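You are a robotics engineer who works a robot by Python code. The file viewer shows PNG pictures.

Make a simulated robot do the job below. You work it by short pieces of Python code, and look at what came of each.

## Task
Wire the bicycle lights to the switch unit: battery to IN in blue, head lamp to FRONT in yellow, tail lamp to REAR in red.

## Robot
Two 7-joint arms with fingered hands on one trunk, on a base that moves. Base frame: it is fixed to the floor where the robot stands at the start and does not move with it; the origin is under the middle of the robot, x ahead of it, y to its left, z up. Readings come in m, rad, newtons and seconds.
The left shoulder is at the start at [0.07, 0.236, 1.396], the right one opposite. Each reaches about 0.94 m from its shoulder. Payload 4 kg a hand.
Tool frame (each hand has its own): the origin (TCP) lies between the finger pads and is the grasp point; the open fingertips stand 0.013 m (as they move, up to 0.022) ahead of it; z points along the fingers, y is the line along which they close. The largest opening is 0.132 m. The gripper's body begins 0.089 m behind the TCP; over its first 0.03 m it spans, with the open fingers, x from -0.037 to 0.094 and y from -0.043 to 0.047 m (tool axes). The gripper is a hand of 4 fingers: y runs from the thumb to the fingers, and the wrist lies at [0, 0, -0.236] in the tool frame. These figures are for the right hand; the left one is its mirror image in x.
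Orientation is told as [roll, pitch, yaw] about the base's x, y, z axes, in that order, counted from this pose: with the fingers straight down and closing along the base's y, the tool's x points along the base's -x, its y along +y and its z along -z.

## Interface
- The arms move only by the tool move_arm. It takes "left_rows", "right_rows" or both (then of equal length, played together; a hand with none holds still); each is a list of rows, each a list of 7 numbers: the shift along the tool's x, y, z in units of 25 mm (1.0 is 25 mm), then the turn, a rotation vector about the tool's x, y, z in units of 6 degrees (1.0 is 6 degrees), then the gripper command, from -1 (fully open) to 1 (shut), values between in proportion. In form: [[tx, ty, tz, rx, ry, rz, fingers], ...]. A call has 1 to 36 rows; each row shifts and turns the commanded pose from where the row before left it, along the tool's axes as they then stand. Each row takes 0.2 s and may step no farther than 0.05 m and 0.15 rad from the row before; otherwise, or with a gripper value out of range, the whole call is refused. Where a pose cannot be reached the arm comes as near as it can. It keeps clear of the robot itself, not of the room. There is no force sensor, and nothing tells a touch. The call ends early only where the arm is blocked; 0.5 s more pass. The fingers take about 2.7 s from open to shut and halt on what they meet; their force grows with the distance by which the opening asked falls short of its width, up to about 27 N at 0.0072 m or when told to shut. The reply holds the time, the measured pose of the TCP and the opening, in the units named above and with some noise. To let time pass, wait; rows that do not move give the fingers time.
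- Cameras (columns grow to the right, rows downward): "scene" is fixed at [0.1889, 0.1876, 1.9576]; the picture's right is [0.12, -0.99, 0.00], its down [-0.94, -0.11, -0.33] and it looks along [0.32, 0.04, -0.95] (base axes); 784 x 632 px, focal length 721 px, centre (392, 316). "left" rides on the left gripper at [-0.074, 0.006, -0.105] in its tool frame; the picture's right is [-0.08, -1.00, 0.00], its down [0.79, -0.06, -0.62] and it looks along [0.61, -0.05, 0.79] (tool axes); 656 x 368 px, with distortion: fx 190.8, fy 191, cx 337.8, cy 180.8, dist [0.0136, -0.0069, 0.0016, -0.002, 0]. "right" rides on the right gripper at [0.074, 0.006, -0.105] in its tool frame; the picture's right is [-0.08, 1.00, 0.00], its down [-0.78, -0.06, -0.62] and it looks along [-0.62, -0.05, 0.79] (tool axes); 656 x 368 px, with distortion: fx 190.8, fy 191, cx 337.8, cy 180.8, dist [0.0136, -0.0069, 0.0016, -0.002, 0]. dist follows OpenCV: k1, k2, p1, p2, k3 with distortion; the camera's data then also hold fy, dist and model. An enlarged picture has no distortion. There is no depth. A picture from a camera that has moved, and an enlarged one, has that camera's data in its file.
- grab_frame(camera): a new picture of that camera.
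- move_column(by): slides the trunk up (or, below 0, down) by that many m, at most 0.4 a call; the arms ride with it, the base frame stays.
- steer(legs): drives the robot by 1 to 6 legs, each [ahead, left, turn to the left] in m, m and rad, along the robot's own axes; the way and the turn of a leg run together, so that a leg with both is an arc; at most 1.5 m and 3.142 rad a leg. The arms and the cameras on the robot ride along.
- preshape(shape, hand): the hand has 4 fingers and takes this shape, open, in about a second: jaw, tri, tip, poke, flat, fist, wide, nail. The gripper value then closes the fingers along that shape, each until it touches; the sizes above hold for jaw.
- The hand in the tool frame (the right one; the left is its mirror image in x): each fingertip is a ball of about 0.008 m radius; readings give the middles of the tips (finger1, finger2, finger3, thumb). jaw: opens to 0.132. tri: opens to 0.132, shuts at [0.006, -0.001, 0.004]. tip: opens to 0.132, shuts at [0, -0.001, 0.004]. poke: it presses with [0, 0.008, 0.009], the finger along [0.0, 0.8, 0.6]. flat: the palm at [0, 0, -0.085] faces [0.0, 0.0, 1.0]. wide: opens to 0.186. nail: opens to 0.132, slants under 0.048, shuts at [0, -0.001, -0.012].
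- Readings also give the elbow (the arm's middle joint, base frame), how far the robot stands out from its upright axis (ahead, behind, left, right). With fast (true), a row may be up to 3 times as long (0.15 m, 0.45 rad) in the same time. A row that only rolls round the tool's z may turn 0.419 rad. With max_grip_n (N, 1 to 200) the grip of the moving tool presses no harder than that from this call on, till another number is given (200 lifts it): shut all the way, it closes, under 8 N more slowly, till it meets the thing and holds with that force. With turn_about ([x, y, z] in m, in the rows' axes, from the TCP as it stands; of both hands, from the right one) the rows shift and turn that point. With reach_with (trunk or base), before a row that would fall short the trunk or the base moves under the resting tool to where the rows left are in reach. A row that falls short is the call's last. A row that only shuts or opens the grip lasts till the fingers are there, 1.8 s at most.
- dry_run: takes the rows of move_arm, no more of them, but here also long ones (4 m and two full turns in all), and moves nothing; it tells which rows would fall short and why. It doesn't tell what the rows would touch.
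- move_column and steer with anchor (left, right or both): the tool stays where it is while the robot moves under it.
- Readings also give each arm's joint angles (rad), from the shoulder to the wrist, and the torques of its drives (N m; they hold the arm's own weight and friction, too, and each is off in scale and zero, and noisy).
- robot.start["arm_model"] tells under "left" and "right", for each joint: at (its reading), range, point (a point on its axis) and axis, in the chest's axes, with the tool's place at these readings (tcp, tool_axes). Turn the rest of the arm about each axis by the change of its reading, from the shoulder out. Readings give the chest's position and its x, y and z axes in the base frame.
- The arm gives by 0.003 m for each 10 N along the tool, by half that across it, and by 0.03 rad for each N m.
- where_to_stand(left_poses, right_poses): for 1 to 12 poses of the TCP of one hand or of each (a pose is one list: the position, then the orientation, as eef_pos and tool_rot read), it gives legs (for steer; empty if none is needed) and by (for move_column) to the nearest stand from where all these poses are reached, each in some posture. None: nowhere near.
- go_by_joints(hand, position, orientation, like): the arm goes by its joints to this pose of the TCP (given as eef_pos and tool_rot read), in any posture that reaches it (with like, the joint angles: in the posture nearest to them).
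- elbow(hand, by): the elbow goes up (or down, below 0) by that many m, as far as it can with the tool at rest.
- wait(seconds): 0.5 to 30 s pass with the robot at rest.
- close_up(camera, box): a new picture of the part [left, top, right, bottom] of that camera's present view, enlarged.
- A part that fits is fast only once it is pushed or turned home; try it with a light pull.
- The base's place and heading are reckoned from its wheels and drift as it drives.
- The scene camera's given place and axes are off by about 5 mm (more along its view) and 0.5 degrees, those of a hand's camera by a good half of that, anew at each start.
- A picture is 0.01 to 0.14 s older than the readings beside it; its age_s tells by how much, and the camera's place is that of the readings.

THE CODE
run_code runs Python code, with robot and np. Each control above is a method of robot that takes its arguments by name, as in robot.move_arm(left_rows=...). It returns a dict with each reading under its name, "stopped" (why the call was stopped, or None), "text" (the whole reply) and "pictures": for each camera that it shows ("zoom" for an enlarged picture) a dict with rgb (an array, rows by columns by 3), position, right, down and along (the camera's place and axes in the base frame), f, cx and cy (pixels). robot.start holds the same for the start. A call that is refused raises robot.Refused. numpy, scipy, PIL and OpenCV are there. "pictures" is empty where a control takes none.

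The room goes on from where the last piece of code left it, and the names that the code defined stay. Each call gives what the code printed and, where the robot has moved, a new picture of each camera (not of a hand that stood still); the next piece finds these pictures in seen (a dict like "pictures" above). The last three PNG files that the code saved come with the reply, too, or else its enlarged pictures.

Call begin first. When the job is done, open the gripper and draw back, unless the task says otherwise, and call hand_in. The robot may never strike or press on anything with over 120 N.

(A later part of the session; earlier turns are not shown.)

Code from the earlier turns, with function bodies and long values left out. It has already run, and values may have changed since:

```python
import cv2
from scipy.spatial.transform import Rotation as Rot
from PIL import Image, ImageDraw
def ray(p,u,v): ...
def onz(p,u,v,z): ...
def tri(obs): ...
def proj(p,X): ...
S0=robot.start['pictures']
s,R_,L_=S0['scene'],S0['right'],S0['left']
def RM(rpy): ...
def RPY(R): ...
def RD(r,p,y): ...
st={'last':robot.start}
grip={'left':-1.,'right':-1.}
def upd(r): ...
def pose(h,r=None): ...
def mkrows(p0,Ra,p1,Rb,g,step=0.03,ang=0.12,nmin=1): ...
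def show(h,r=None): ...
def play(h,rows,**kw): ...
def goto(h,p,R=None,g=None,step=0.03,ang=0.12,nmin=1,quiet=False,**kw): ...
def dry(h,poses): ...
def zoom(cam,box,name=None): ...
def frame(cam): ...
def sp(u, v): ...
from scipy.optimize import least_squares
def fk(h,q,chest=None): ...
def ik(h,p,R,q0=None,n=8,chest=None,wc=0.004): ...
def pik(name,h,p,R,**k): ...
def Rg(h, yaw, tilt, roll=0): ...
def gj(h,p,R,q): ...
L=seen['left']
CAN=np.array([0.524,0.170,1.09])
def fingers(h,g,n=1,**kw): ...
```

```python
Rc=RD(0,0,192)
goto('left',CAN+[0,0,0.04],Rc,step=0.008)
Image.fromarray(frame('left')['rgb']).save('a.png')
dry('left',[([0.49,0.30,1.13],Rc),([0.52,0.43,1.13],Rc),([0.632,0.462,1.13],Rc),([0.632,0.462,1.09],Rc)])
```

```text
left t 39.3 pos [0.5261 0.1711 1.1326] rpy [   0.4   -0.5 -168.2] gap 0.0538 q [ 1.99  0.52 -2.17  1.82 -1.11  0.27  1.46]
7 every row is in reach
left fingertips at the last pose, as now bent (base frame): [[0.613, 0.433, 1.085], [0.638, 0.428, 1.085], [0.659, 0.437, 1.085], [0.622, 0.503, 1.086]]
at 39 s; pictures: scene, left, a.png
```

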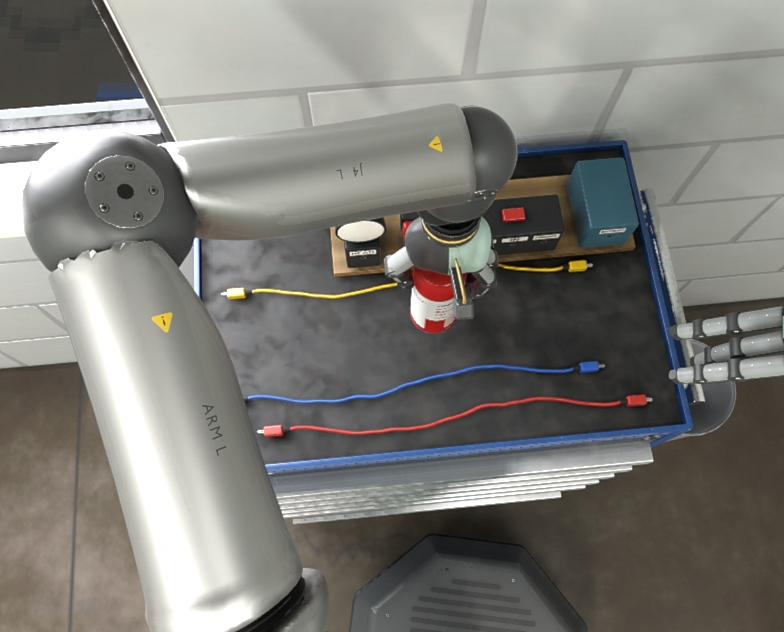

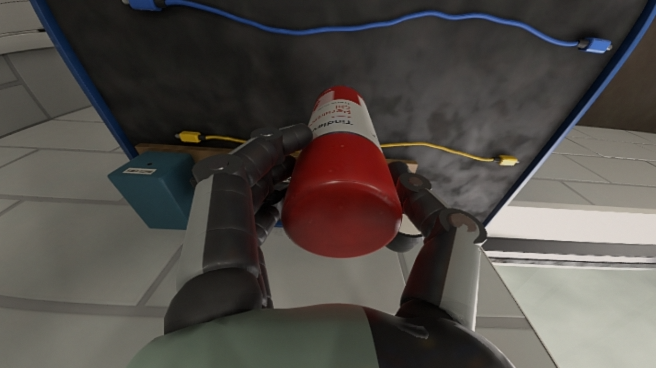

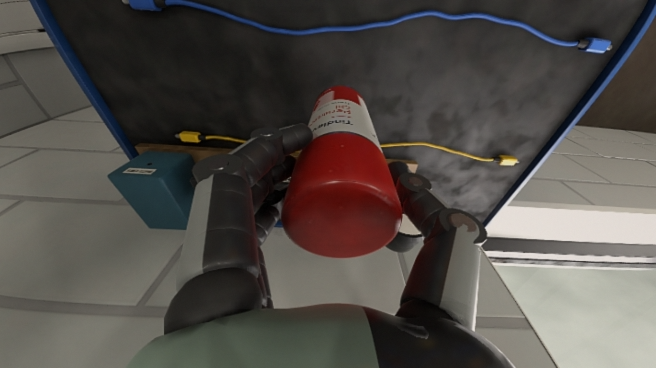

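```python
goto('left',[0.49,0.30,1.13],Rc,step=0.02)
goto('left',[0.52,0.43,1.13],Rc,step=0.02)
goto('left',[0.630,0.462,1.13],Rc,step=0.02)
goto('left',[0.630,0.462,1.10],Rc,step=0.01)
print(st['last']['left_fingertips'])
```

```text
left t 41.8 pos [0.4881 0.3006 1.1284] rpy [  -0.5   -0.1 -167.7] gap 0.0538 q [ 2.06  0.87 -2.25  1.96 -1.19  0.18  1.23]
left t 43.9 pos [0.5193 0.4296 1.1309] rpy [   0.3    0.1 -168.2] gap 0.0538 q [ 2.06  1.03 -2.29  1.67 -1.26  0.22  0.78]
left t 45.6 pos [0.6312 0.4622 1.1286] rpy [   0.     0.2 -167.8] gap 0.0537 q [ 1.88  0.72 -2.3   1.05 -1.22  0.45  0.54]
left t 47.2 pos [0.6296 0.4619 1.1023] rpy [   0.1   -0.2 -168.3] gap 0.0537 q [ 1.82  0.71 -2.29  1.03 -1.18  0.44  0.54]
[[-0.0238, 0.024, 0.005], [0.0003, 0.0344, 0.0048], [0.0229, 0.0303, 0.0054], [0.0002, -0.0423, 0.0035]]
at 47 s; pictures: scene, left
```

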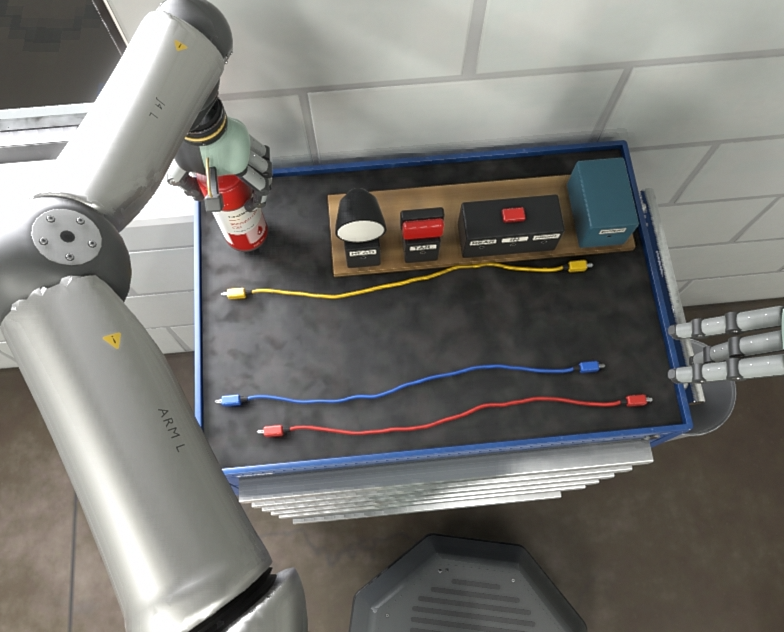

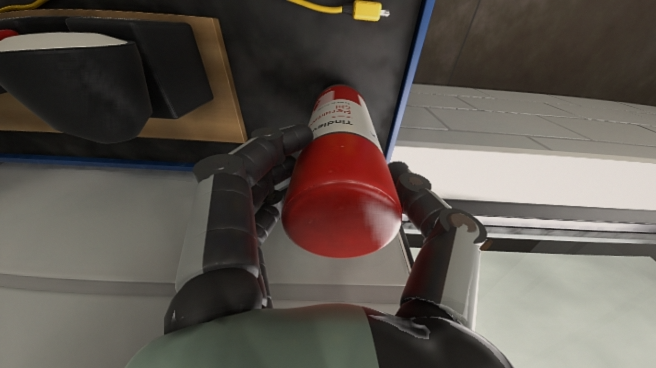

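```python
cmd={h:pose(h) for h in ('left','right')}
def goto(h,p,R=None,g=None,step=0.03,ang=0.12,nmin=1,quiet=False,**kw):
    p0,Ra=cmd[h]
    if R is None: R=Ra
    if g is not None: grip[h]=g
    p=np.array(p,float)
    r=play(h,mkrows(p0,Ra,p,R,grip[h],step,ang,nmin),**kw)
    cmd[h]=(p,R) if not r.get('stopped') else pose(h)
    if not quiet:
        show(h);P,Q=pose(h);print('    err mm',((P-p)*1000).round(1),'deg',np.degrees(Rot.from_matrix(Q@R.T).as_rotvec()).round(2))
    return r
def gj(h,p,R,q):
    r=upd(robot.go_by_joints(hand=h,position=[float(a) for a in p],orientation=[float(a) for a in RPY(R)],like=[float(a) for a in q]));show(h);cmd[h]=(np.array(p,float),R);return r
goto('left',[0.630,0.462,1.089],Rc,step=0.004)
fingers('left',-0.3,n=1)
fingers('left',-0.6,n=1)
Image.fromarray(frame('left')['rgb']).save('a.png')
goto('left',[0.630,0.462,1.19],Rc,step=0.015)
CANPARK=np.array([0.630,0.462,1.09])
```

```text
left t 48.4 pos [0.6308 0.4612 1.0905] rpy [   0.2    0.2 -167.6] gap 0.0537 q [ 1.75  0.72 -2.2   0.99 -1.2   0.38  0.52]
    err mm [ 0.8 -0.8  1.5] deg [-0.18 -0.27  0.35]
left t 50.1 pos [0.6304 0.4615 1.0886] rpy [   0.1    0.2 -167.9] gap 0.0865 q [ 1.74  0.72 -2.2   0.99 -1.2   0.38  0.52]
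  tips [[-0.0236, 0.0506, 0.0059], [0.0005, 0.0511, 0.005], [0.0235, 0.0497, 0.0053], [-0.0006, -0.0545, 0.0042]]
left t 51.1 pos [0.6304 0.4615 1.0886] rpy [   0.1    0.2 -167.9] gap 0.1051 q [ 1.74  0.72 -2.2   0.99 -1.2   0.38  0.52]
  tips [[-0.0226, 0.0606, 0.0063], [0.0005, 0.0606, 0.0056], [0.0231, 0.0615, 0.006], [0.0001, -0.0618, 0.0042]]
left t 53.5 pos [0.6308 0.4619 1.1888] rpy [   0.1    0.2 -167.9] gap 0.1051 q [ 1.92  0.72 -2.18  1.   -1.39  0.42  0.45]
    err mm [ 0.8 -0.1 -1.2] deg [-0.08 -0.19  0.07]
at 54 s; pictures: scene, left, a.png
```

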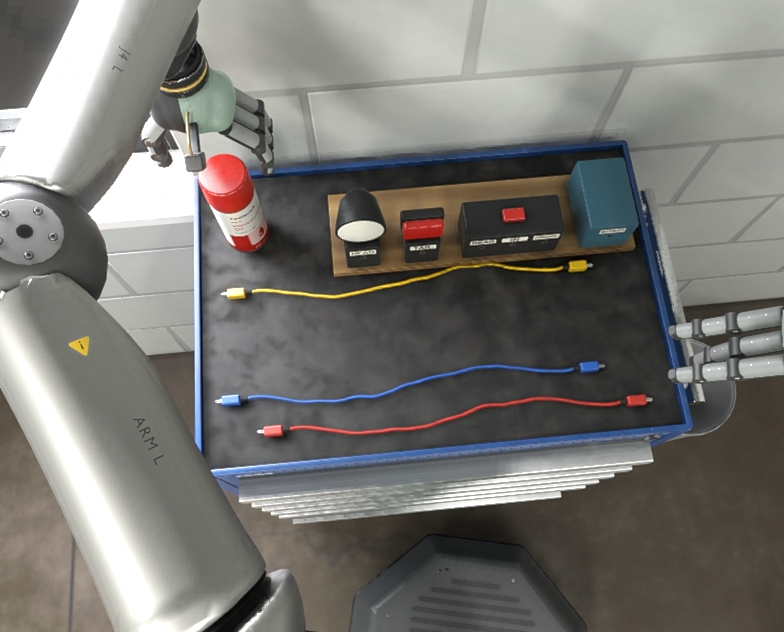

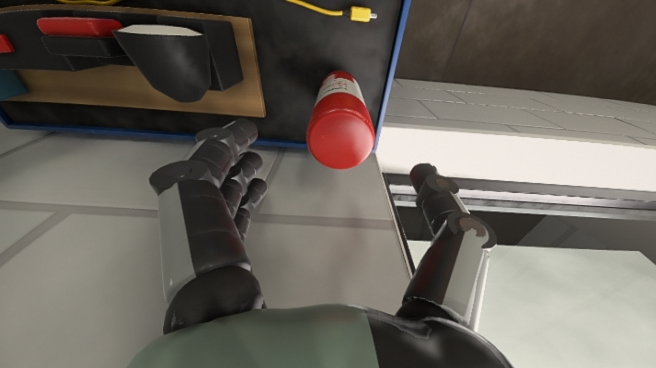

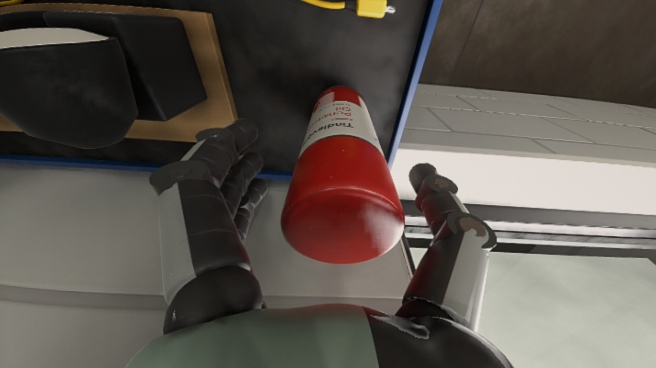

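```python
goto('left',[0.50,0.40,1.2],Rc,g=-1)
goto('left',[0.47,0.25,1.14],Rg('left',12,20))
goto('left',[0.50,0.20,1.07],Rg('left',12,35))
print(st['last']['left_elbow'])
```

```text
left t 55.0 pos [0.4975 0.3994 1.1974] rpy [  -0.1    0.3 -167.8] gap 0.132 q [ 2.2   1.05 -2.24  1.81 -1.39  0.26  0.9 ]
    err mm [-2.5 -0.6 -2.6] deg [ 0.13 -0.32  0.24]
left t 57.4 pos [0.4725 0.2495 1.1374] rpy [  -0.1   19.8 -167.8] gap 0.132 q [ 2.02  0.85 -2.16  2.32 -1.21 -0.29  1.6 ]
    err mm [ 2.5 -0.5 -2.6] deg [0.06 0.25 0.22]
left t 58.7 pos [0.5028 0.1999 1.0678] rpy [  -0.1   35.2 -168. ] gap 0.132 q [ 1.78  0.55 -2.24  2.24 -1.19 -0.78  1.87]
    err mm [ 2.8 -0.1 -2.2] deg [ 0.13 -0.16  0.07]
[0.3774, 0.3939, 1.4914]
at 59 s; pictures: scene, left
```

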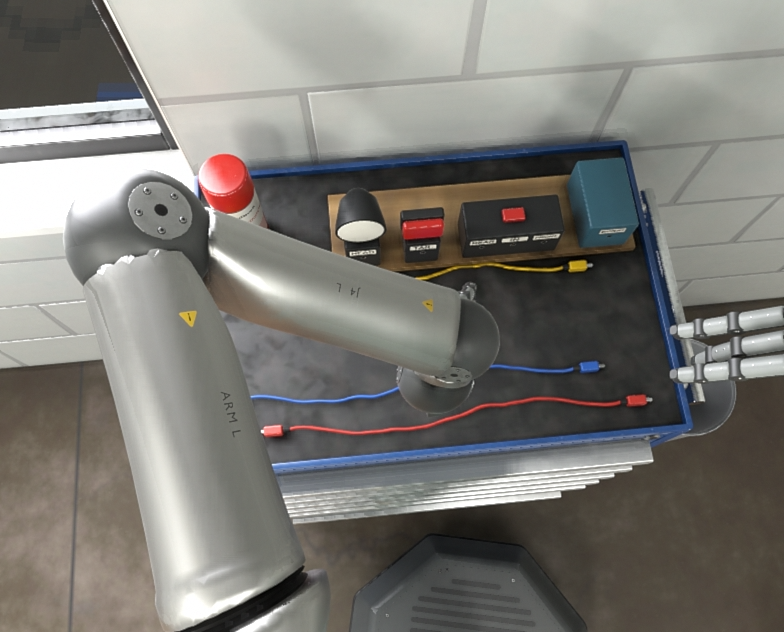

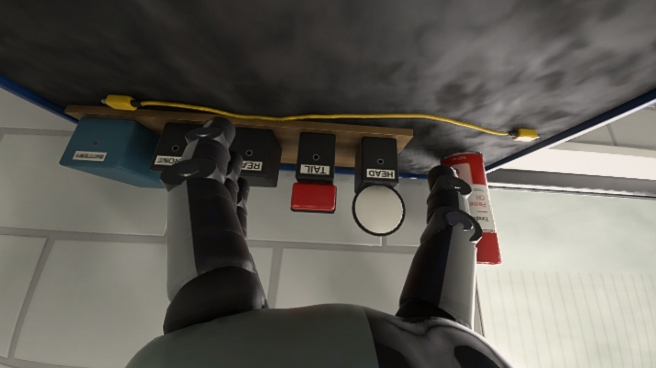

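```python
YAW=np.radians(12.3)
U=np.array([np.cos(YAW),np.sin(YAW),0]);Sx=np.array([-np.sin(YAW),np.cos(YAW),0]);Zx=np.array([0,0,1.])
B0=np.array([0.670,-0.069,1.012])
SOCK={n:B0+Sx*d for n,d in dict(BAT=0,FRONT=.096,IN=.141,REAR=.186,TAIL=.271,HEAD=.357).items()}
CAMS={h:{k:np.array(v) if not np.isscalar(v) else v for k,v in S0[h].items() if k!='rgb'} for h in S0}
def projN(p,X):
    X=np.array(X,float)-np.array(p['position'])
    c=np.stack([X@p['right'],X@p['down'],X@p['along']],-1)
    return np.stack([p['cx']+p['f']*c[...,0]/c[...,2],p['cy']+p.get('fy',p['f'])*c[...,1]/c[...,2]],-1)
def rect(p,C,e1,e2,half=0.012,res=0.0001,half2=None):
    half2=half2 or half
    a=np.arange(-half,half+res/2,res);b=np.arange(-half2,half2+res/2,res)
    X=C+a[None,:,None]*e1+b[:,None,None]*e2
    uv=projN(p,X).astype(np.float32)
    return cv2.remap(p['rgb'],uv[...,0]-PO,uv[...,1]-PO,cv2.INTER_CUBIC,borderMode=cv2.BORDER_CONSTANT,borderValue=(60,60,60))
PO=0.5
def zoomat(cam,X,k=6,name=None,ref=None):
    ref=ref or frame(cam)
    H,W=ref['rgb'].shape[:2];u,v=proj(ref,X);w,h=W/k,H/k
    u=np.clip(u,w/2,W-w/2);v=np.clip(v,h/2,H-h/2)
    return zoom(cam,[u-w/2,v-h/2,u+w/2,v+h/2],name)
def findring(p,C,r=0.0037,half=0.012):
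    im=rect(p,C,-Sx,-Zx,half);g=cv2.cvtColor(im,cv2.COLOR_RGB2GRAY).astype(np.float32)
    best=None
    for rr in np.arange(32,44,1.):
        y,x=np.mgrid[-52:53,-52:53];d=np.hypot(x,y)
        T=(np.exp(-((d-rr)/3.)**2)*1.0-0.6*(1/(1+np.exp((d-rr+3)/1.5)))).astype(np.float32)
        m=cv2.matchTemplate(g,T,cv2.TM_CCOEFF_NORMED);_,mx,_,loc=cv2.minMaxLoc(m)
        if best is None or mx>best[0]: best=(mx,loc,rr)
    mx,loc,rr=best;n=g.shape[0]//2
    cx,cy=loc[0]+52,loc[1]+52
    X=C-Sx*(cx-n)*1e-4-Zx*(cy-n)*1e-4
    vis=im.copy();cv2.circle(vis,(cx,cy),int(rr),(0,255,0),1)
    return mx,X,rr,vis
OBS=[]
def camof(p): return np.array(p['position']),np.stack([p['right'],p['down'],p['along']],1)
def observe(cam,names=None,tag=None,thr=0.6):
    ref=frame(cam);vis=[];H,W=ref['rgb'].shape[:2]
    tag=tag or '%s%d'%(cam,len(OBS))
    for n in names or SOCK:
        u,v=proj(ref,SOCK[n])
        if not(20<u<W-20 and 15<v<H-15): continue
        p=zoomat(cam,SOCK[n],ref=ref)
        mx,X,rr,im=findring(p,SOCK[n])
        o,Rc_=camof(ref);d=Rc_.T@(X-np.array(p['position']))
        ok=mx>thr
        cv2.putText(im,'%s %.2f'%(n,mx),(3,18),0,0.6,(255,255,0) if ok else (255,0,0),1);vis.append(im)
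        if ok: OBS.append(dict(cam=cam,tag=tag,n=n,o=o,R=Rc_,d=d/np.linalg.norm(d),mx=mx))
        print('  ',cam,n,round(mx,2),rr,((X-SOCK[n])*1000).round(1),'' if ok else 'X')
    return vis
def montage(ims,name,cols=6):
    h=max(i.shape[0] for i in ims);w=max(i.shape[1] for i in ims);rows=(len(ims)+cols-1)//cols
    M=np.zeros((rows*h,min(cols,len(ims))*w,3),np.uint8)
    for k,i in enumerate(ims): M[k//cols*h:k//cols*h+i.shape[0],k%cols*w:k%cols*w+i.shape[1]]=i
    Image.fromarray(M).save(name)
upd(robot.wait(seconds=1));show('left')
v=observe('left')+observe('scene')
montage(v,'a.png')
f1=frame('left');z1=zoomat('left',SOCK['TAIL'],name='b.png')
print({a:b for a,b in f1.items() if a!='rgb'});print({a:b for a,b in z1.items() if a!='rgb'})
```

```text
left t 59.7 pos [0.5022 0.1997 1.0673] rpy [  -0.1   35.2 -168. ] gap 0.132 q [ 1.78  0.55 -2.24  2.24 -1.18 -0.78  1.87]
   left BAT 0.59 34.0 [-1.4  6.6 -2. ] X
   left FRONT 0.9 35.0 [-1.1  4.9 -1.8] 
   left IN 0.37 43.0 [ 1.4 -6.4 -6.8] X
   left REAR 0.89 35.0 [-0.9  3.9 -1.5] 
   left TAIL 0.87 35.0 [-0.7  3.1 -1.2] 
   left HEAD 0.9 35.0 [-0.3  1.5 -0.9] 
   scene BAT 0.93 35.0 [ 0.2 -0.9  0. ] 
   scene FRONT 0.82 35.0 [ 0.4 -1.7 -0.2] 
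   scene IN 0.79 35.0 [ 0.3 -1.6 -0.2] 
   scene REAR 0.82 35.0 [ 0.3 -1.5 -0.2] 
   scene TAIL 0.65 35.0 [ 0.3 -1.2 -0.5] 
   scene HEAD 0.82 35.0 [ 0.4 -1.8 -0.7] 
{'position': array([0.3838, 0.1687, 1.1114]), 'right': array([-0.2707,  0.9617, -0.0433]), 'down': array([0.2703, 0.1191, 0.9553]), 'along': array([ 0.9239,  0.2469, -0.2922]), 'f': 190.8, 'cx': 337.8, 'cy': 180.8, 'fy': 191.0, 'dist': array([ 0.0136, -0.0069,  0.0016, -0.002 ,  0.    ]), 'model': 'radial', 'age_s': 0.117}
{'position': array([0.3838, 0.1687, 1.1114]), 'right': array([-0.2707,  0.9617, -0.0433]), 'down': array([0.2703, 0.1191, 0.9553]), 'along': array([ 0.9239,  0.2469, -0.2922]), 'f': 1151.5, 'cx': 473.4, 'cy': 327.2, 'age_s': 0.117}
at 60 s; pictures: scene, a.png, b.png
```

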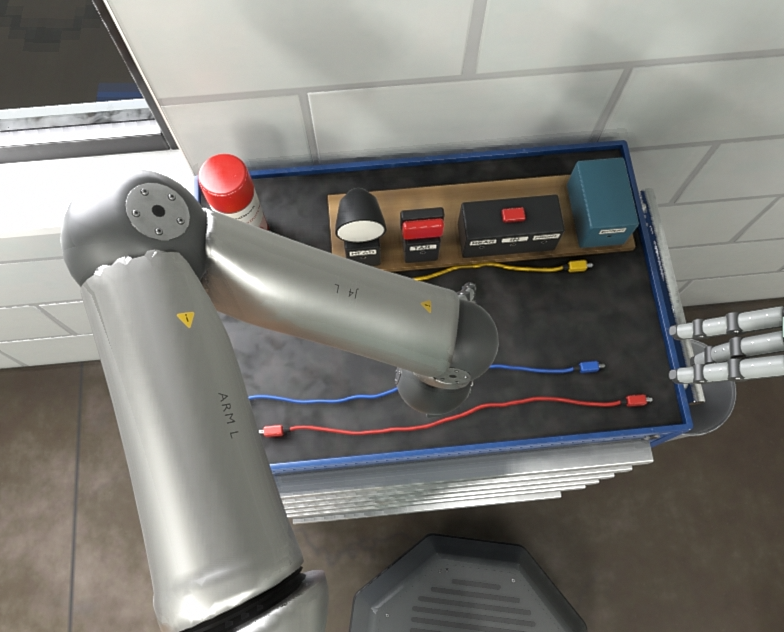

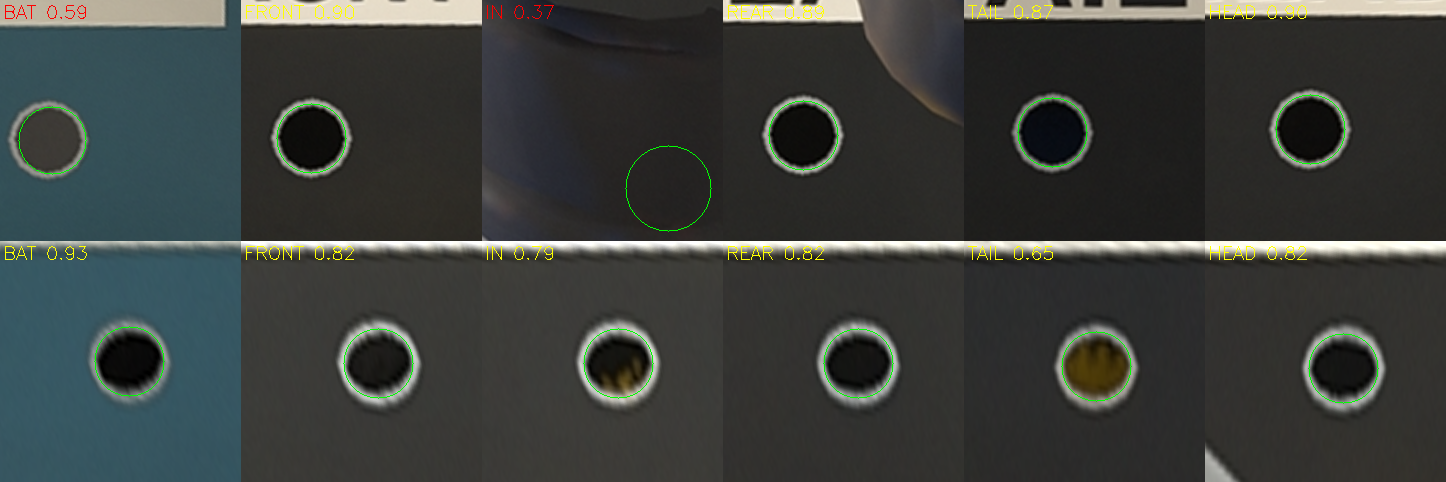

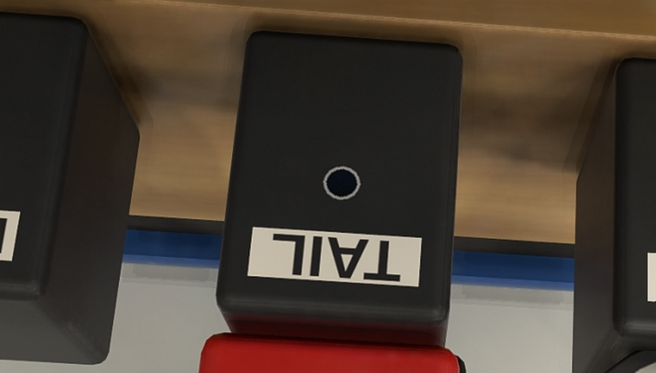

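```python
def findring(p,C,r=0.0037,half=0.014):
    im=rect(p,C,-Sx,-Zx,half);g=cv2.cvtColor(im,cv2.COLOR_RGB2GRAY).astype(np.float32)
    best=None
    for rr in np.arange(34,38.1,1.):
        y,x=np.mgrid[-48:49,-48:49];d=np.hypot(x,y)
        T=(np.exp(-((d-rr)/3.)**2)*1.0-0.15*(1/(1+np.exp((d-rr+3)/1.5)))).astype(np.float32)
        m=cv2.matchTemplate(g,T,cv2.TM_CCOEFF_NORMED);_,mx,_,loc=cv2.minMaxLoc(m)
        if best is None or mx>best[0]: best=(mx,loc,rr)
    mx,loc,rr=best;n=g.shape[0]//2
    cx,cy=loc[0]+48,loc[1]+48
    X=C-Sx*(cx-n)*1e-4-Zx*(cy-n)*1e-4
    vis=im.copy();cv2.circle(vis,(cx,cy),int(rr),(0,255,0),1)
    return mx,X,rr,vis
OBS.clear()
v=observe('left',thr=0.7)+observe('scene',thr=0.65)
views=[([0.545,0.24,1.04],Rg('left',12,35)),([0.56,0.14,1.04],Rg('left',25,25,10)),([0.58,0.06,1.045],Rg('left',0,35,-10)),([0.55,0.04,1.05],Rg('left',-20,30)),([0.52,0.12,1.07],Rg('left',-45,20)),([0.54,0.13,1.09],Rg('left',12,0))]
dry('left',views)
```

```text
left BAT 0.97 35.0 [-1.5  7.  -1.9] 
   left FRONT 0.97 35.0 [-1.1  4.9 -1.8] 
   left IN 0.2 38.0 [-0.6  2.6  8.8] X
   left REAR 0.96 35.0 [-0.9  3.9 -1.5] 
   left TAIL 0.96 35.0 [-0.7  3.1 -1.2] 
   left HEAD 0.96 36.0 [-0.3  1.5 -0.9] 
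   scene BAT 0.79 36.0 [ 0.2 -0.9  0. ] 
   scene FRONT 0.89 36.0 [ 0.4 -1.7 -0.2] 
   scene IN 0.87 36.0 [ 0.3 -1.6 -0.2] 
   scene REAR 0.89 36.0 [ 0.3 -1.5 -0.2] 
   scene TAIL 0.87 36.0 [ 0.3 -1.2 -0.5] 
   scene HEAD 0.9 36.0 [ 0.4 -1.8 -0.7] 
13 every row is in reach
left fingertips at the last pose, as now bent (base frame): [[0.533, 0.052, 1.084], [0.555, 0.057, 1.085], [0.578, 0.062, 1.084], [0.524, 0.204, 1.086]]
at 60 s; pictures: scene, 092_zoom.png, 093_zoom.png, 094_zoom.png
```

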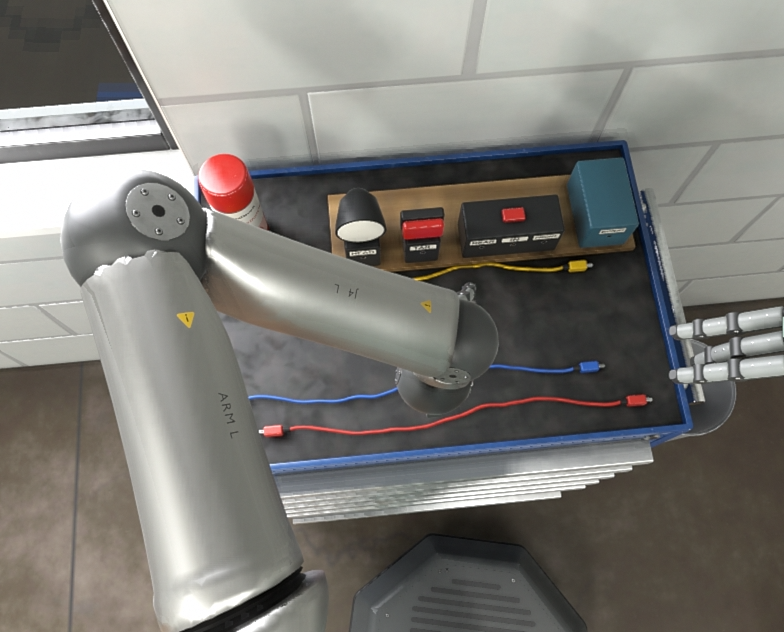

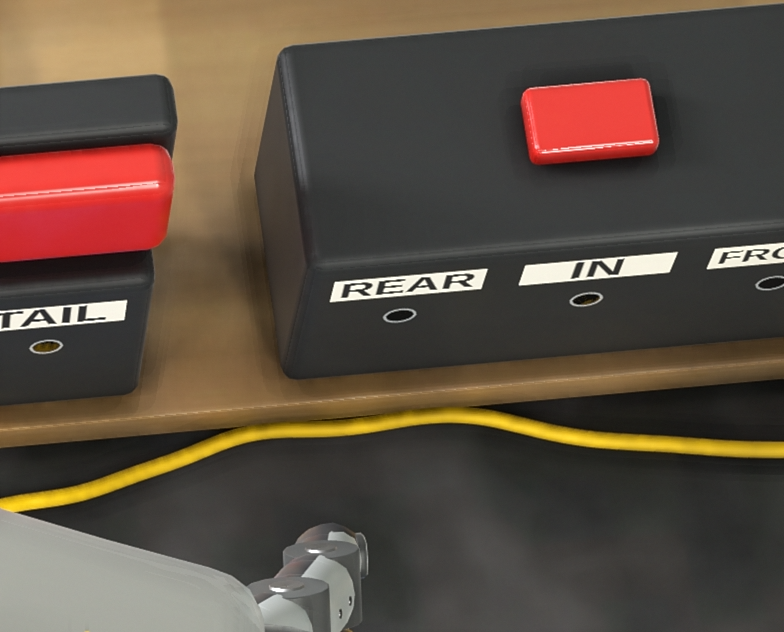

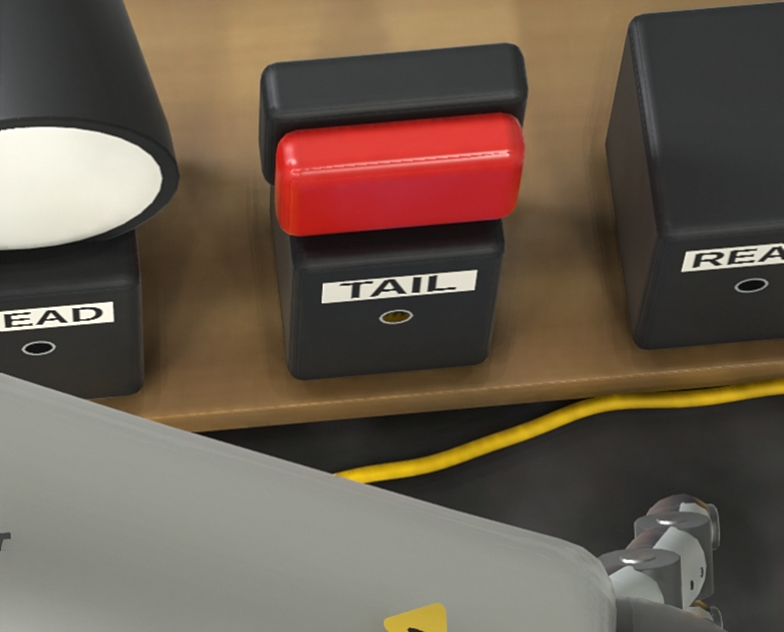

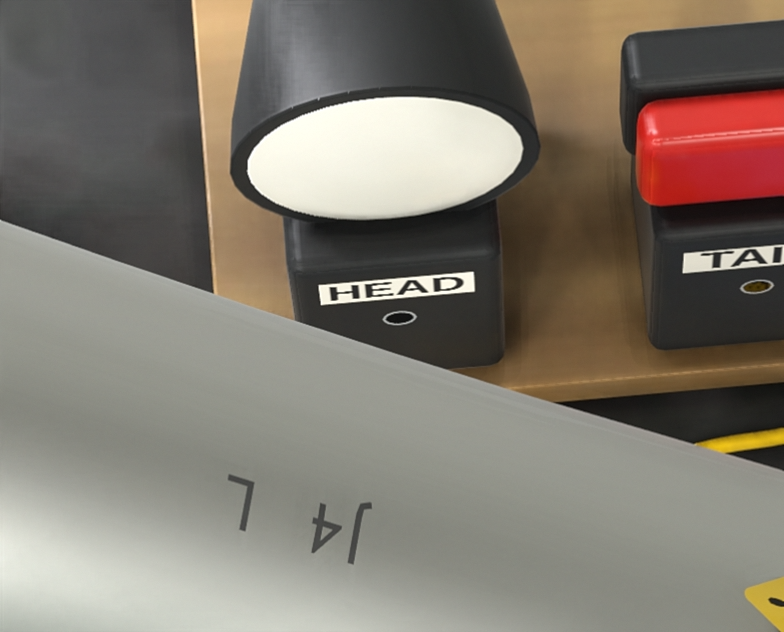

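```python
v=[]
for p,R in views:
    goto('left',p,R,step=0.02,ang=0.1);upd(robot.wait(seconds=0.5))
    v+=observe('left',thr=0.8)
montage([cv2.resize(i,(140,140)) for i in v],'a.png',cols=9)
```

```text
left t 61.0 pos [0.5467 0.24   1.0365] rpy [  -0.1   35.  -167.9] gap 0.132 q [ 1.66  0.75 -2.18  2.07 -0.97 -0.8   1.42]
    err mm [ 1.7  0.  -3.5] deg [0.09 0.01 0.13]
   left FRONT 0.96 35.0 [-1.2  5.3  0.2] 
   left IN 0.96 35.0 [-1.   4.7  0.3] 
   left REAR 0.21 38.0 [ 0.4 -1.7  8.5] X
   left TAIL 0.97 35.0 [-0.6  2.8  0.4] 
   left HEAD 0.97 35.0 [-0.1  0.7  0.5] 
left t 63.2 pos [0.5628 0.1371 1.0387] rpy [ -11.1   25.1 -159.7] gap 0.132 q [ 1.69  0.17 -2.14  1.66 -1.32 -0.3   1.91]
    err mm [ 2.8 -2.9 -1.3] deg [ 0.22 -0.45 -0.03]
   left FRONT 0.52 34.0 [-1.1  5.   0.6] X
   left IN 0.29 38.0 [-1.2  5.6  3.2] X
   left REAR 0.97 35.0 [-0.7  3.2  0.8] 
   left TAIL 0.97 35.0 [-0.3  1.6  0.9] 
   left HEAD 0.97 35.0 [ 0.3 -1.2  1.2] 
left t 65.9 pos [0.5816 0.0585 1.0428] rpy [  12.2   34.3 -172.7] gap 0.132 q [ 1.7   0.38 -2.2   1.92 -0.74 -0.66  1.44]
    err mm [ 1.6 -1.5 -2.2] deg [-0.06  0.12  0.35]
   left BAT 0.87 35.0 [-1.1  5.  -0.3] 
   left FRONT 0.96 35.0 [-0.6  2.5  0.1] 
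   left IN 0.97 35.0 [-0.4  1.9  0.2] 
   left REAR 0.97 35.0 [-0.3  1.2  0.4] 
   left TAIL 0.96 35.0 [ 0.  -0.1  0.7] 
   left HEAD 0.96 35.0 [ 0.5 -2.3  1. ] 
left t 67.9 pos [0.5519 0.0394 1.0473] rpy [ -0.2  29.7 160.3] gap 0.132 q [ 1.73  0.35 -2.18  1.93 -0.78 -0.53  1.12]
    err mm [ 1.9 -0.6 -2.7] deg [0.23 0.2  0.34]
   left BAT 0.89 35.0 [-1.   4.4 -1.3] 
   left FRONT 0.97 35.0 [-0.4  2.  -1.1] 
   left IN 0.97 35.0 [-0.3  1.3 -0.9] 
   left REAR 0.87 35.0 [-0.1  0.6 -0.8] 
   left TAIL 0.95 35.0 [ 0.2 -0.8 -0.5] 
left t 69.9 pos [0.5212 0.1188 1.068 ] rpy [  0.   20.  135.2] gap 0.132 q [ 1.79  0.67 -2.16  2.   -0.78 -0.18  0.46]
    err mm [ 1.2 -1.2 -2. ] deg [0.   0.   0.16]
   left BAT 0.89 35.0 [-0.5  2.3 -1.3] 
   left FRONT 0.95 35.0 [-0.2  0.9 -1. ] 
   left IN 0.96 35.0 [-0.1  0.5 -0.9] 
   left REAR 0.97 35.0 [ 0.   0.  -0.8] 
   left TAIL 0.96 35.0 [ 0.2 -0.8 -0.5] 
   left HEAD 0.96 35.0 [ 0.6 -2.5 -0.3] 
left t 73.0 pos [0.5405 0.1289 1.0875] rpy [  -0.3    0.1 -167.6] gap 0.132 q [ 1.78  0.43 -2.01  1.67 -1.21  0.15  1.44]
    err mm [ 0.5 -1.1 -2.5] deg [0.35 0.02 0.35]
   left BAT 0.84 35.0 [-1.7  7.9  1.6] 
   left FRONT 0.26 38.0 [ 1.9 -8.6 -9.2] X
   left IN 0.97 35.0 [-0.8  3.6  1.8] 
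   left REAR 0.98 35.0 [-0.5  2.4  1.9] 
   left TAIL 0.97 35.0 [-0.1  0.3  2. ] 
   left HEAD 0.25 38.0 [ 2.  -9.   2.1] X
at 74 s; pictures: scene, left, a.png
```

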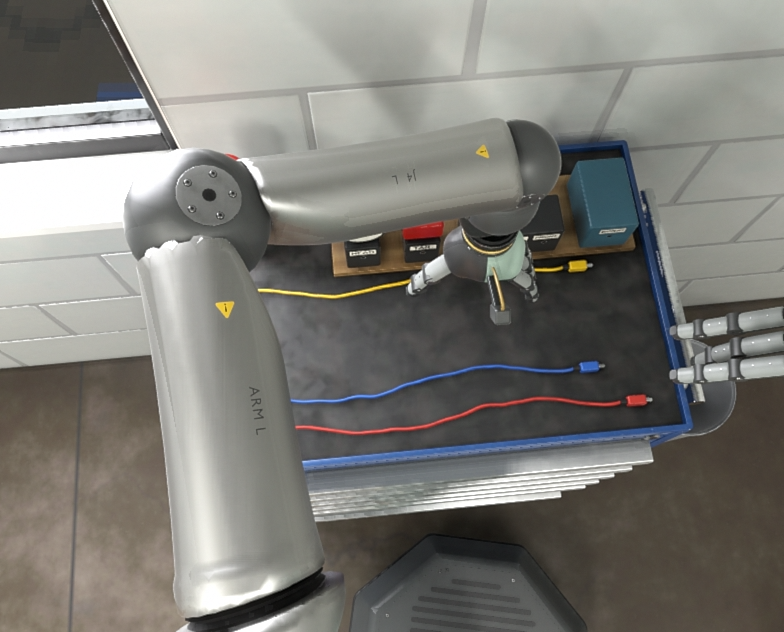

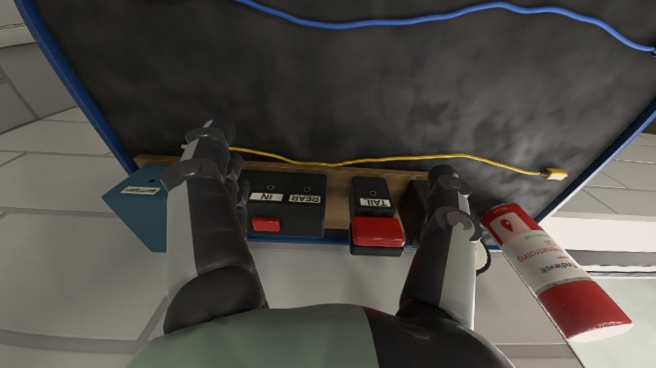

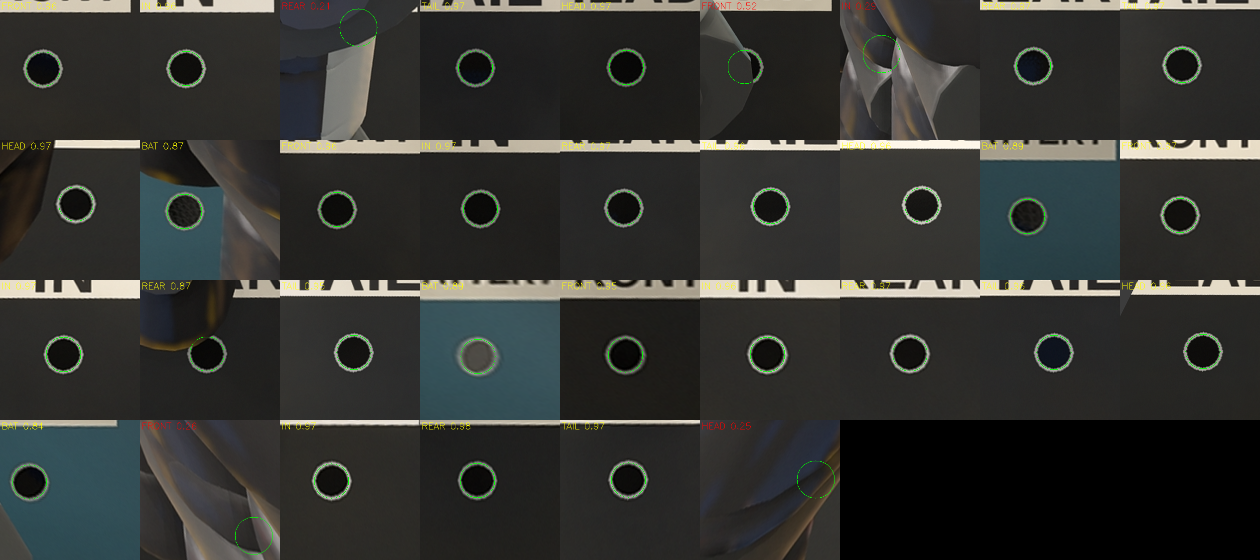

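```python
goto('left',[0.42,0.42,1.16],Rg('left',-20,10))
upd(robot.preshape(shape='jaw',hand='right'))
cmd['right']=pose('right')
views=[([0.50,-0.05,1.10],Rg('right',12,10)),([0.60,-0.05,1.045],Rg('right',12,35)),([0.57,0.05,1.045],Rg('right',0,25,10)),([0.56,0.14,1.045],Rg('right',25,35,-10)),([0.50,0.20,1.05],Rg('right',20,30)),([0.52,0.05,1.06],Rg('right',60,25)),([0.54,0.06,1.09],Rg('right',12,0))]
r=dry('right',views)
if 'every row' in r['text']:
    v=[]
    for p,R in views:
        goto('right',p,R,step=0.02,ang=0.1);upd(robot.wait(seconds=0.5))
        v+=observe('right',thr=0.8)
    montage([cv2.resize(i,(140,140)) for i in v],'a.png',cols=9)
```

```text
left t 76.8 pos [0.4178 0.4186 1.159 ] rpy [  0.1  10.  160. ] gap 0.132 q [ 2.16  1.5  -2.11  2.16 -1.42  0.    0.31]
    err mm [-2.2 -1.4 -1. ] deg [-0.06 -0.01  0.02]
18 every row is in reach
right fingertips at the last pose, as now bent (base frame): [[0.503, 0.13, 1.086], [0.526, 0.131, 1.085], [0.548, 0.137, 1.085], [0.556, -0.015, 1.086]]
right t 80.4 pos [ 0.5017 -0.0496  1.0992] rpy [ 0.1 -9.9 11.6] gap 0.1318 q [ 1.94  0.26 -2.15  1.93 -0.97  0.    1.41]
    err mm [ 1.7  0.4 -0.8] deg [ 0.09  0.11 -0.35]
   right BAT 0.82 36.0 [-0.9  4.3  1.1] 
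   right FRONT 0.95 35.0 [-0.5  2.2  1.8] 
   right IN 0.95 35.0 [-0.4  1.8  2.1] 
   right REAR 0.62 34.0 [-0.2  0.9  2.4] X
   right TAIL 0.23 38.0 [-0.5  2.3  5.9] X
   right HEAD 0.94 35.0 [ 0.5 -2.4  3.3] 
right t 82.7 pos [ 0.6007 -0.0537  1.0443] rpy [ -0.2 -34.8  11.6] gap 0.1318 q [ 1.72  0.33 -2.21  1.83 -0.75 -0.59  1.19]
    err mm [ 0.7 -3.7 -0.7] deg [-0.23  0.18 -0.5 ]
   right BAT 0.83 36.0 [-1.3  5.9 -0.6] 
   right FRONT 0.96 36.0 [-1.   4.4  0.1] 
   right IN 0.29 38.0 [-0.3  1.4 -2.1] X
   right REAR 0.29 34.0 [-0.9  4.1  0.7] X
   right TAIL 0.97 36.0 [-0.8  3.6  1.3] 
right t 84.8 pos [0.5709 0.0482 1.0431] rpy [ 10.9 -24.8  -4.8] gap 0.1318 q [ 1.63  0.14 -2.03  1.67 -0.92 -0.42  1.52]
    err mm [ 0.9 -1.8 -1.9] deg [-0.13 -0.2  -0.24]
   right BAT 0.25 38.0 [ 0.4 -1.8  7.5] X
   right FRONT 0.95 35.0 [-0.8  3.8  1.4] 
   right IN 0.96 35.0 [-0.8  3.5  1.7] 
   right REAR 0.96 35.0 [-0.7  3.2  2. ] 
   right TAIL 0.61 35.0 [-0.6  2.6  2.6] X
   right HEAD 0.96 35.0 [-0.2  0.9  3.2] 
right t 86.9 pos [0.5626 0.1391 1.0436] rpy [-12.3 -34.4  31.6] gap 0.1318 q [ 1.62 -0.19 -2.07  1.5  -1.03 -0.55  1.21]
    err mm [ 2.6 -0.9 -1.4] deg [-0.13 -0.06 -0.4 ]
   right BAT 0.97 36.0 [-1.3  6.2 -2.4] 
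   right FRONT 0.97 36.0 [-1.2  5.4 -1.6] 
   right IN 0.97 36.0 [-1.2  5.5 -1.3] 
   right REAR 0.97 36.0 [-1.2  5.6 -0.9] 
   right TAIL 0.97 36.0 [-1.3  5.8 -0.2] 
   right HEAD 0.24 38.0 [ 1.3 -5.8 -5.9] X
right t 88.8 pos [0.5018 0.2005 1.0486] rpy [ -0.1 -30.   19.4] gap 0.1318 q [ 1.58 -0.28 -1.96  1.47 -1.09 -0.47  1.4 ]
    err mm [ 1.8  0.5 -1.4] deg [-0.09 -0.06 -0.63]
   right BAT 0.97 36.0 [-1.   4.6 -2.4] 
   right FRONT 0.96 36.0 [-0.7  3.1 -1.7] 
   right IN 0.89 36.0 [-0.6  2.9 -1.4] 
   right REAR 0.24 38.0 [-1.7  8.   7.9] X
   right TAIL 0.96 36.0 [-0.6  2.5 -0.4] 
   right HEAD 0.96 36.0 [-0.3  1.4  0.3] 
right t 91.3 pos [0.5217 0.0503 1.06  ] rpy [ -0.2 -25.2  59.9] gap 0.1318 q [ 1.74  0.29 -2.12  1.82 -0.65 -0.16  0.43]
    err mm [1.7 0.3 0. ] deg [ 0.05 -0.21 -0.14]
   right BAT 0.84 36.0 [-0.8  3.7 -2.9] 
   right FRONT 0.96 36.0 [-0.7  3.4 -2.4] 
   right IN 0.97 36.0 [-0.8  3.7 -2.1] 
   right REAR 0.96 36.0 [-0.9  4.  -1.9] 
   right TAIL 0.93 36.0 [-1.   4.5 -1.5] 
   right HEAD 0.88 36.0 [-0.9  3.9 -1. ] 
right t 94.1 pos [0.5398 0.0613 1.0888] rpy [-0.3  0.3 11.7] gap 0.1318 q [ 1.74 -0.06 -1.97  1.31 -1.22  0.27  1.18]
    err mm [-0.2  1.3 -1.2] deg [-0.35  0.28 -0.25]
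   right BAT 0.17 38.0 [ 1.  -4.4  7.8] X
   right FRONT 0.95 36.0 [-1.1  4.9 -0.8] 
   right IN 0.95 36.0 [-1.   4.6 -0.4] 
   right REAR 0.95 36.0 [-0.9  4.3  0.1] 
   right TAIL 0.23 37.0 [ 1.2 -5.6  8.7] X
   right HEAD 0.23 38.0 [ 2.  -9.  -1.3] X
at 95 s; pictures: scene, right, left, a.png
```

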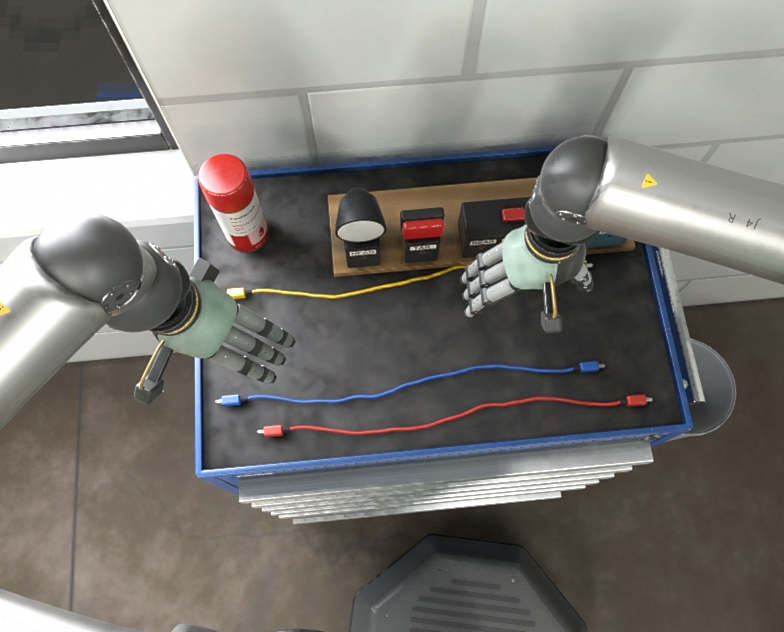

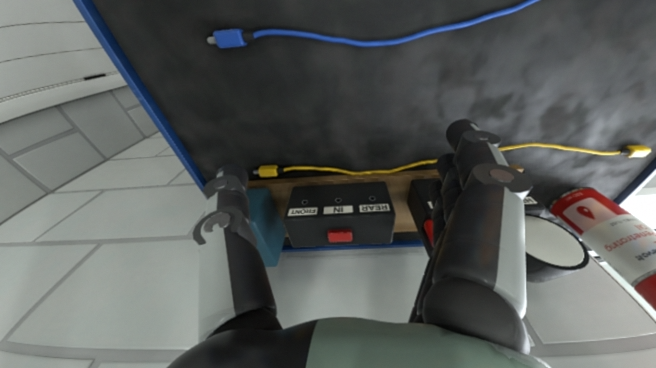

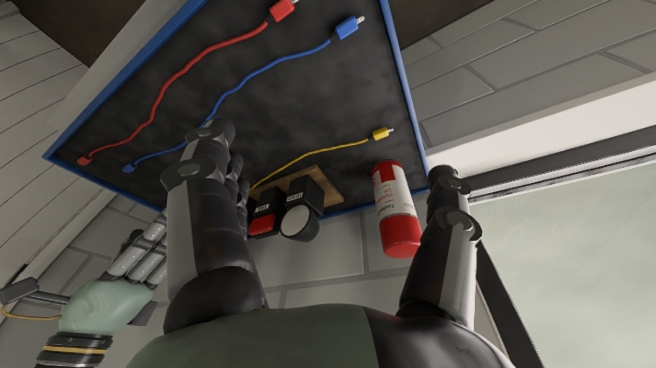

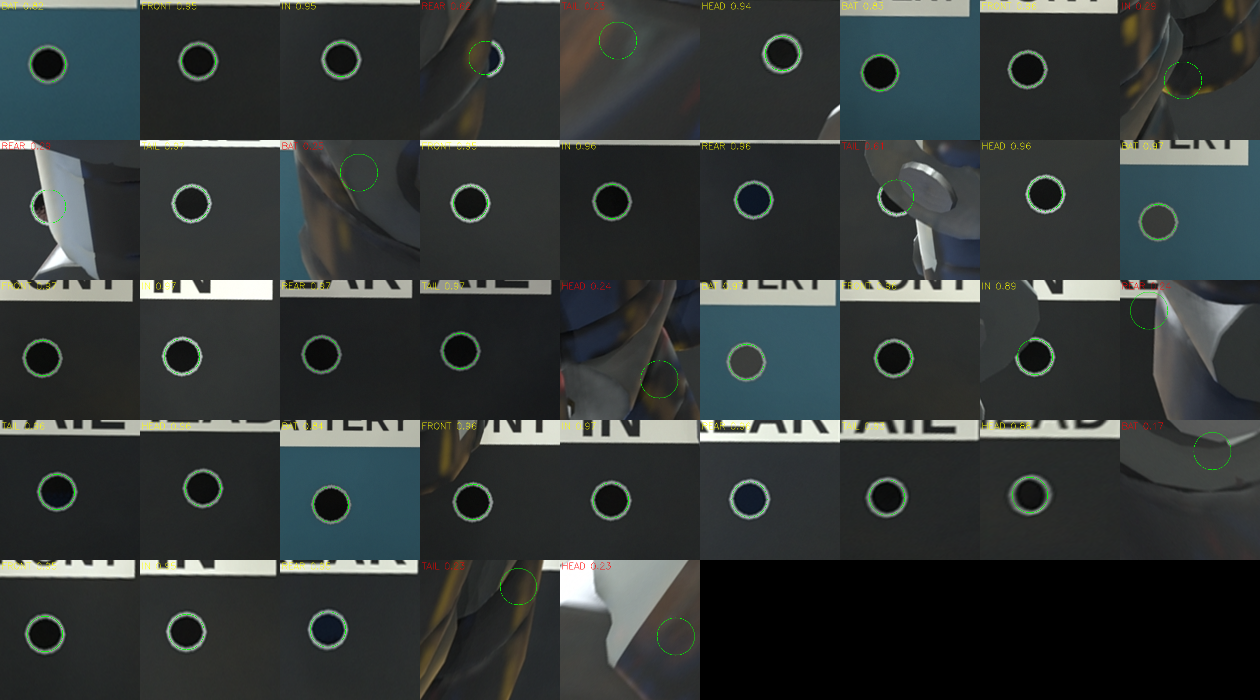

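```python
names=list(SOCK);cams=['left','right','scene']
def bundle(sv=0.0006,sa=0.0025,so=0.0003):
    tags=sorted({o['tag'] for o in OBS if o['cam']!='scene'})
    x0=np.r_[np.concatenate([SOCK[n] for n in names]),np.zeros(18),np.zeros(6*len(tags))]
    def f(x,raw=False):
        P=x[:18].reshape(6,3);D=x[18:36].reshape(3,6);V=x[36:].reshape(-1,6);res=[]
        for o in OBS:
            d=D[cams.index(o['cam'])].copy()
            if o['cam']!='scene': d=d+V[tags.index(o['tag'])]
            c=o['o']+o['R']@d[:3];R=o['R']@Rot.from_rotvec(d[3:]).as_matrix()
            e=R.T@(P[names.index(o['n'])]-c);n=np.linalg.norm(e)
            res.append((e/n-o['d'])*n/(0.00012+so*n*0.3))
        res=np.concatenate(res)
        if raw: return res
        return np.r_[res,(D[:2,:3]/0.003).ravel(),(D[:2,3:]/0.005).ravel(),D[2,:3]/0.006,D[2,3:]/0.009,(V[:,:3]/sv).ravel(),(V[:,3:]/sa).ravel(),(P[:,2]-P[:,2].mean())/0.0002]
    s_=least_squares(f,x0,x_scale=0.001)
    x=s_.x;C=np.linalg.inv(s_.jac.T@s_.jac)
    print('rms',np.sqrt(np.mean(f(x,True)**2)*1.5),'cost',s_.cost)
    return x[:18].reshape(6,3),x[18:36].reshape(3,6),x[36:].reshape(-1,6),tags,np.sqrt(np.diag(C))
P,D,V,tags,sd=bundle()
print(P,sd[:3]);print(D*1000,sd[18:36].reshape(3,6)*1000)
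for t_,v_ in zip(tags,V): print(t_,(v_*1000).round(1))
c=P.mean(0);_,_,Vt=np.linalg.svd(P-c);d=Vt[0]*np.sign(Vt[0][1]);print(d,np.degrees(np.arctan2(-d[0],d[1])));print((P-P[0])@d,(P-c)@np.cross(d,Zx))
```

```text
rms 0.20618629725649826 cost 19.91956006085871
[[ 0.6693 -0.0657  1.0093]
 [ 0.6491  0.0267  1.0093]
 [ 0.6394  0.0706  1.0093]
 [ 0.6298  0.1145  1.0094]
 [ 0.6116  0.1974  1.0094]
 [ 0.5934  0.2805  1.0094]] [0.0008 0.0007 0.0009]
[[-0.4275 -2.5586 -2.3529 -0.7245  1.3092 -2.1277]
 [-2.1626 -2.3148  0.5535  0.1562 -0.3303 -6.7469]
 [ 0.6322 -0.2158  5.8345 -1.0373 -3.2715 -0.3659]] [[0.568  0.8753 0.6117 2.2787 1.8676 1.5391]
 [0.5674 0.8888 0.6484 2.5734 1.8255 1.5376]
 [4.4275 5.0145 2.5427 4.9018 4.3194 2.2822]]
left0 [-0.5  0.5  0.2 -2.2 -1.6 -1. ]
left11 [-0.1 -0.3  0.1  0.7  0.6  1.1]
left15 [-0.4 -0.5 -0.3  1.6 -0.6 -0.1]
left18 [ 0.6 -0.   0.4  0.  -0.1 -1.3]
left24 [-0.1  0.5 -0.3 -1.9  0.2  0.2]
left29 [ 0.2  0.1  0.1 -0.4  1.1  0.2]
left35 [ 0.2 -0.5 -0.2  1.9  0.7  0.4]
right39 [ 0.4 -0.3 -0.2  1.8  2.7  0.7]
right43 [-0.3  0.3 -0.1 -0.8 -0.1 -0. ]
right46 [-0.2 -0.5  0.4  1.5 -0.8 -0.2]
right50 [-1.  -0.3  0.2  0.6 -0.9 -1.1]
right55 [ 1.3 -0.  -0.7  0.   0.1 -0.5]
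right60 [ 0.1  0.3  0.5 -1.2  0.5 -0.4]
right66 [-0.3  0.4  0.  -1.9 -1.6 -0.3]
[-0.214   0.9768  0.0002] 12.357277413484466
[0.     0.0947 0.1396 0.1845 0.2694 0.3545] [-0.  0.  0. -0. -0. -0.]
at 95 s; pictures: none, as the robot has not moved
```

```python
YAW=np.radians(12.36);YD=12.36
U=np.array([np.cos(YAW),np.sin(YAW),0]);Sx=np.array([-np.sin(YAW),np.cos(YAW),0])
for n,p_ in zip(names,P): SOCK[n]=p_.copy()
DC={c:D[i].copy() for i,c in enumerate(cams)}
def fix(p,cam):
    if p.get('fixed'): return p
    o,R=camof(p);d=DC[cam];q=dict(p);q['position']=o+R@d[:3];R=R@Rot.from_rotvec(d[3:]).as_matrix()
    q['right'],q['down'],q['along']=R[:,0],R[:,1],R[:,2];q['fixed']=True;q['cam']=cam;return q
def Z(cam,X,k=6,name=None):
    return fix(zoomat(cam,X,k,name),cam)
goto('right',[0.50,-0.05,1.06],Rg('right',12,0))
goto('right',[0.49,-0.055,1.02],Rg('right',12,10));upd(robot.wait(seconds=0.5))
Za=Z('right',[0.483,-0.055,0.975],3,'a.png')
goto('right',[0.45,-0.20,1.12],Rg('right',50,10))
Zs=Z('scene',[0.483,-0.055,0.975],6,'b.png')
Zb=Z('right',[0.483,-0.055,0.975],6,'c.png')
```

```text
right t 96.0 pos [ 0.501  -0.0515  1.0592] rpy [-0.1  0.2 11.9] gap 0.1318 q [ 1.72  0.26 -2.02  1.7  -1.15  0.09  1.22]
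    err mm [ 1.  -1.5 -0.8] deg [-0.15  0.14 -0.14]
right t 96.8 pos [ 0.4913 -0.0544  1.0181] rpy [ -0.1 -10.2  11.7] gap 0.1318 q [ 1.65  0.31 -2.07  1.85 -1.04 -0.22  1.29]
    err mm [ 1.3  0.6 -1.9] deg [-0.07 -0.22 -0.27]
right t 99.2 pos [ 0.451  -0.202   1.1179] rpy [ -0.3 -10.   50.1] gap 0.1318 q [ 2.    0.86 -2.17  2.22 -1.03 -0.02  0.41]
    err mm [ 1.  -2.  -2.1] deg [-0.2  -0.2   0.03]
at 99 s; pictures: scene, right, a.png, b.png, c.png
```

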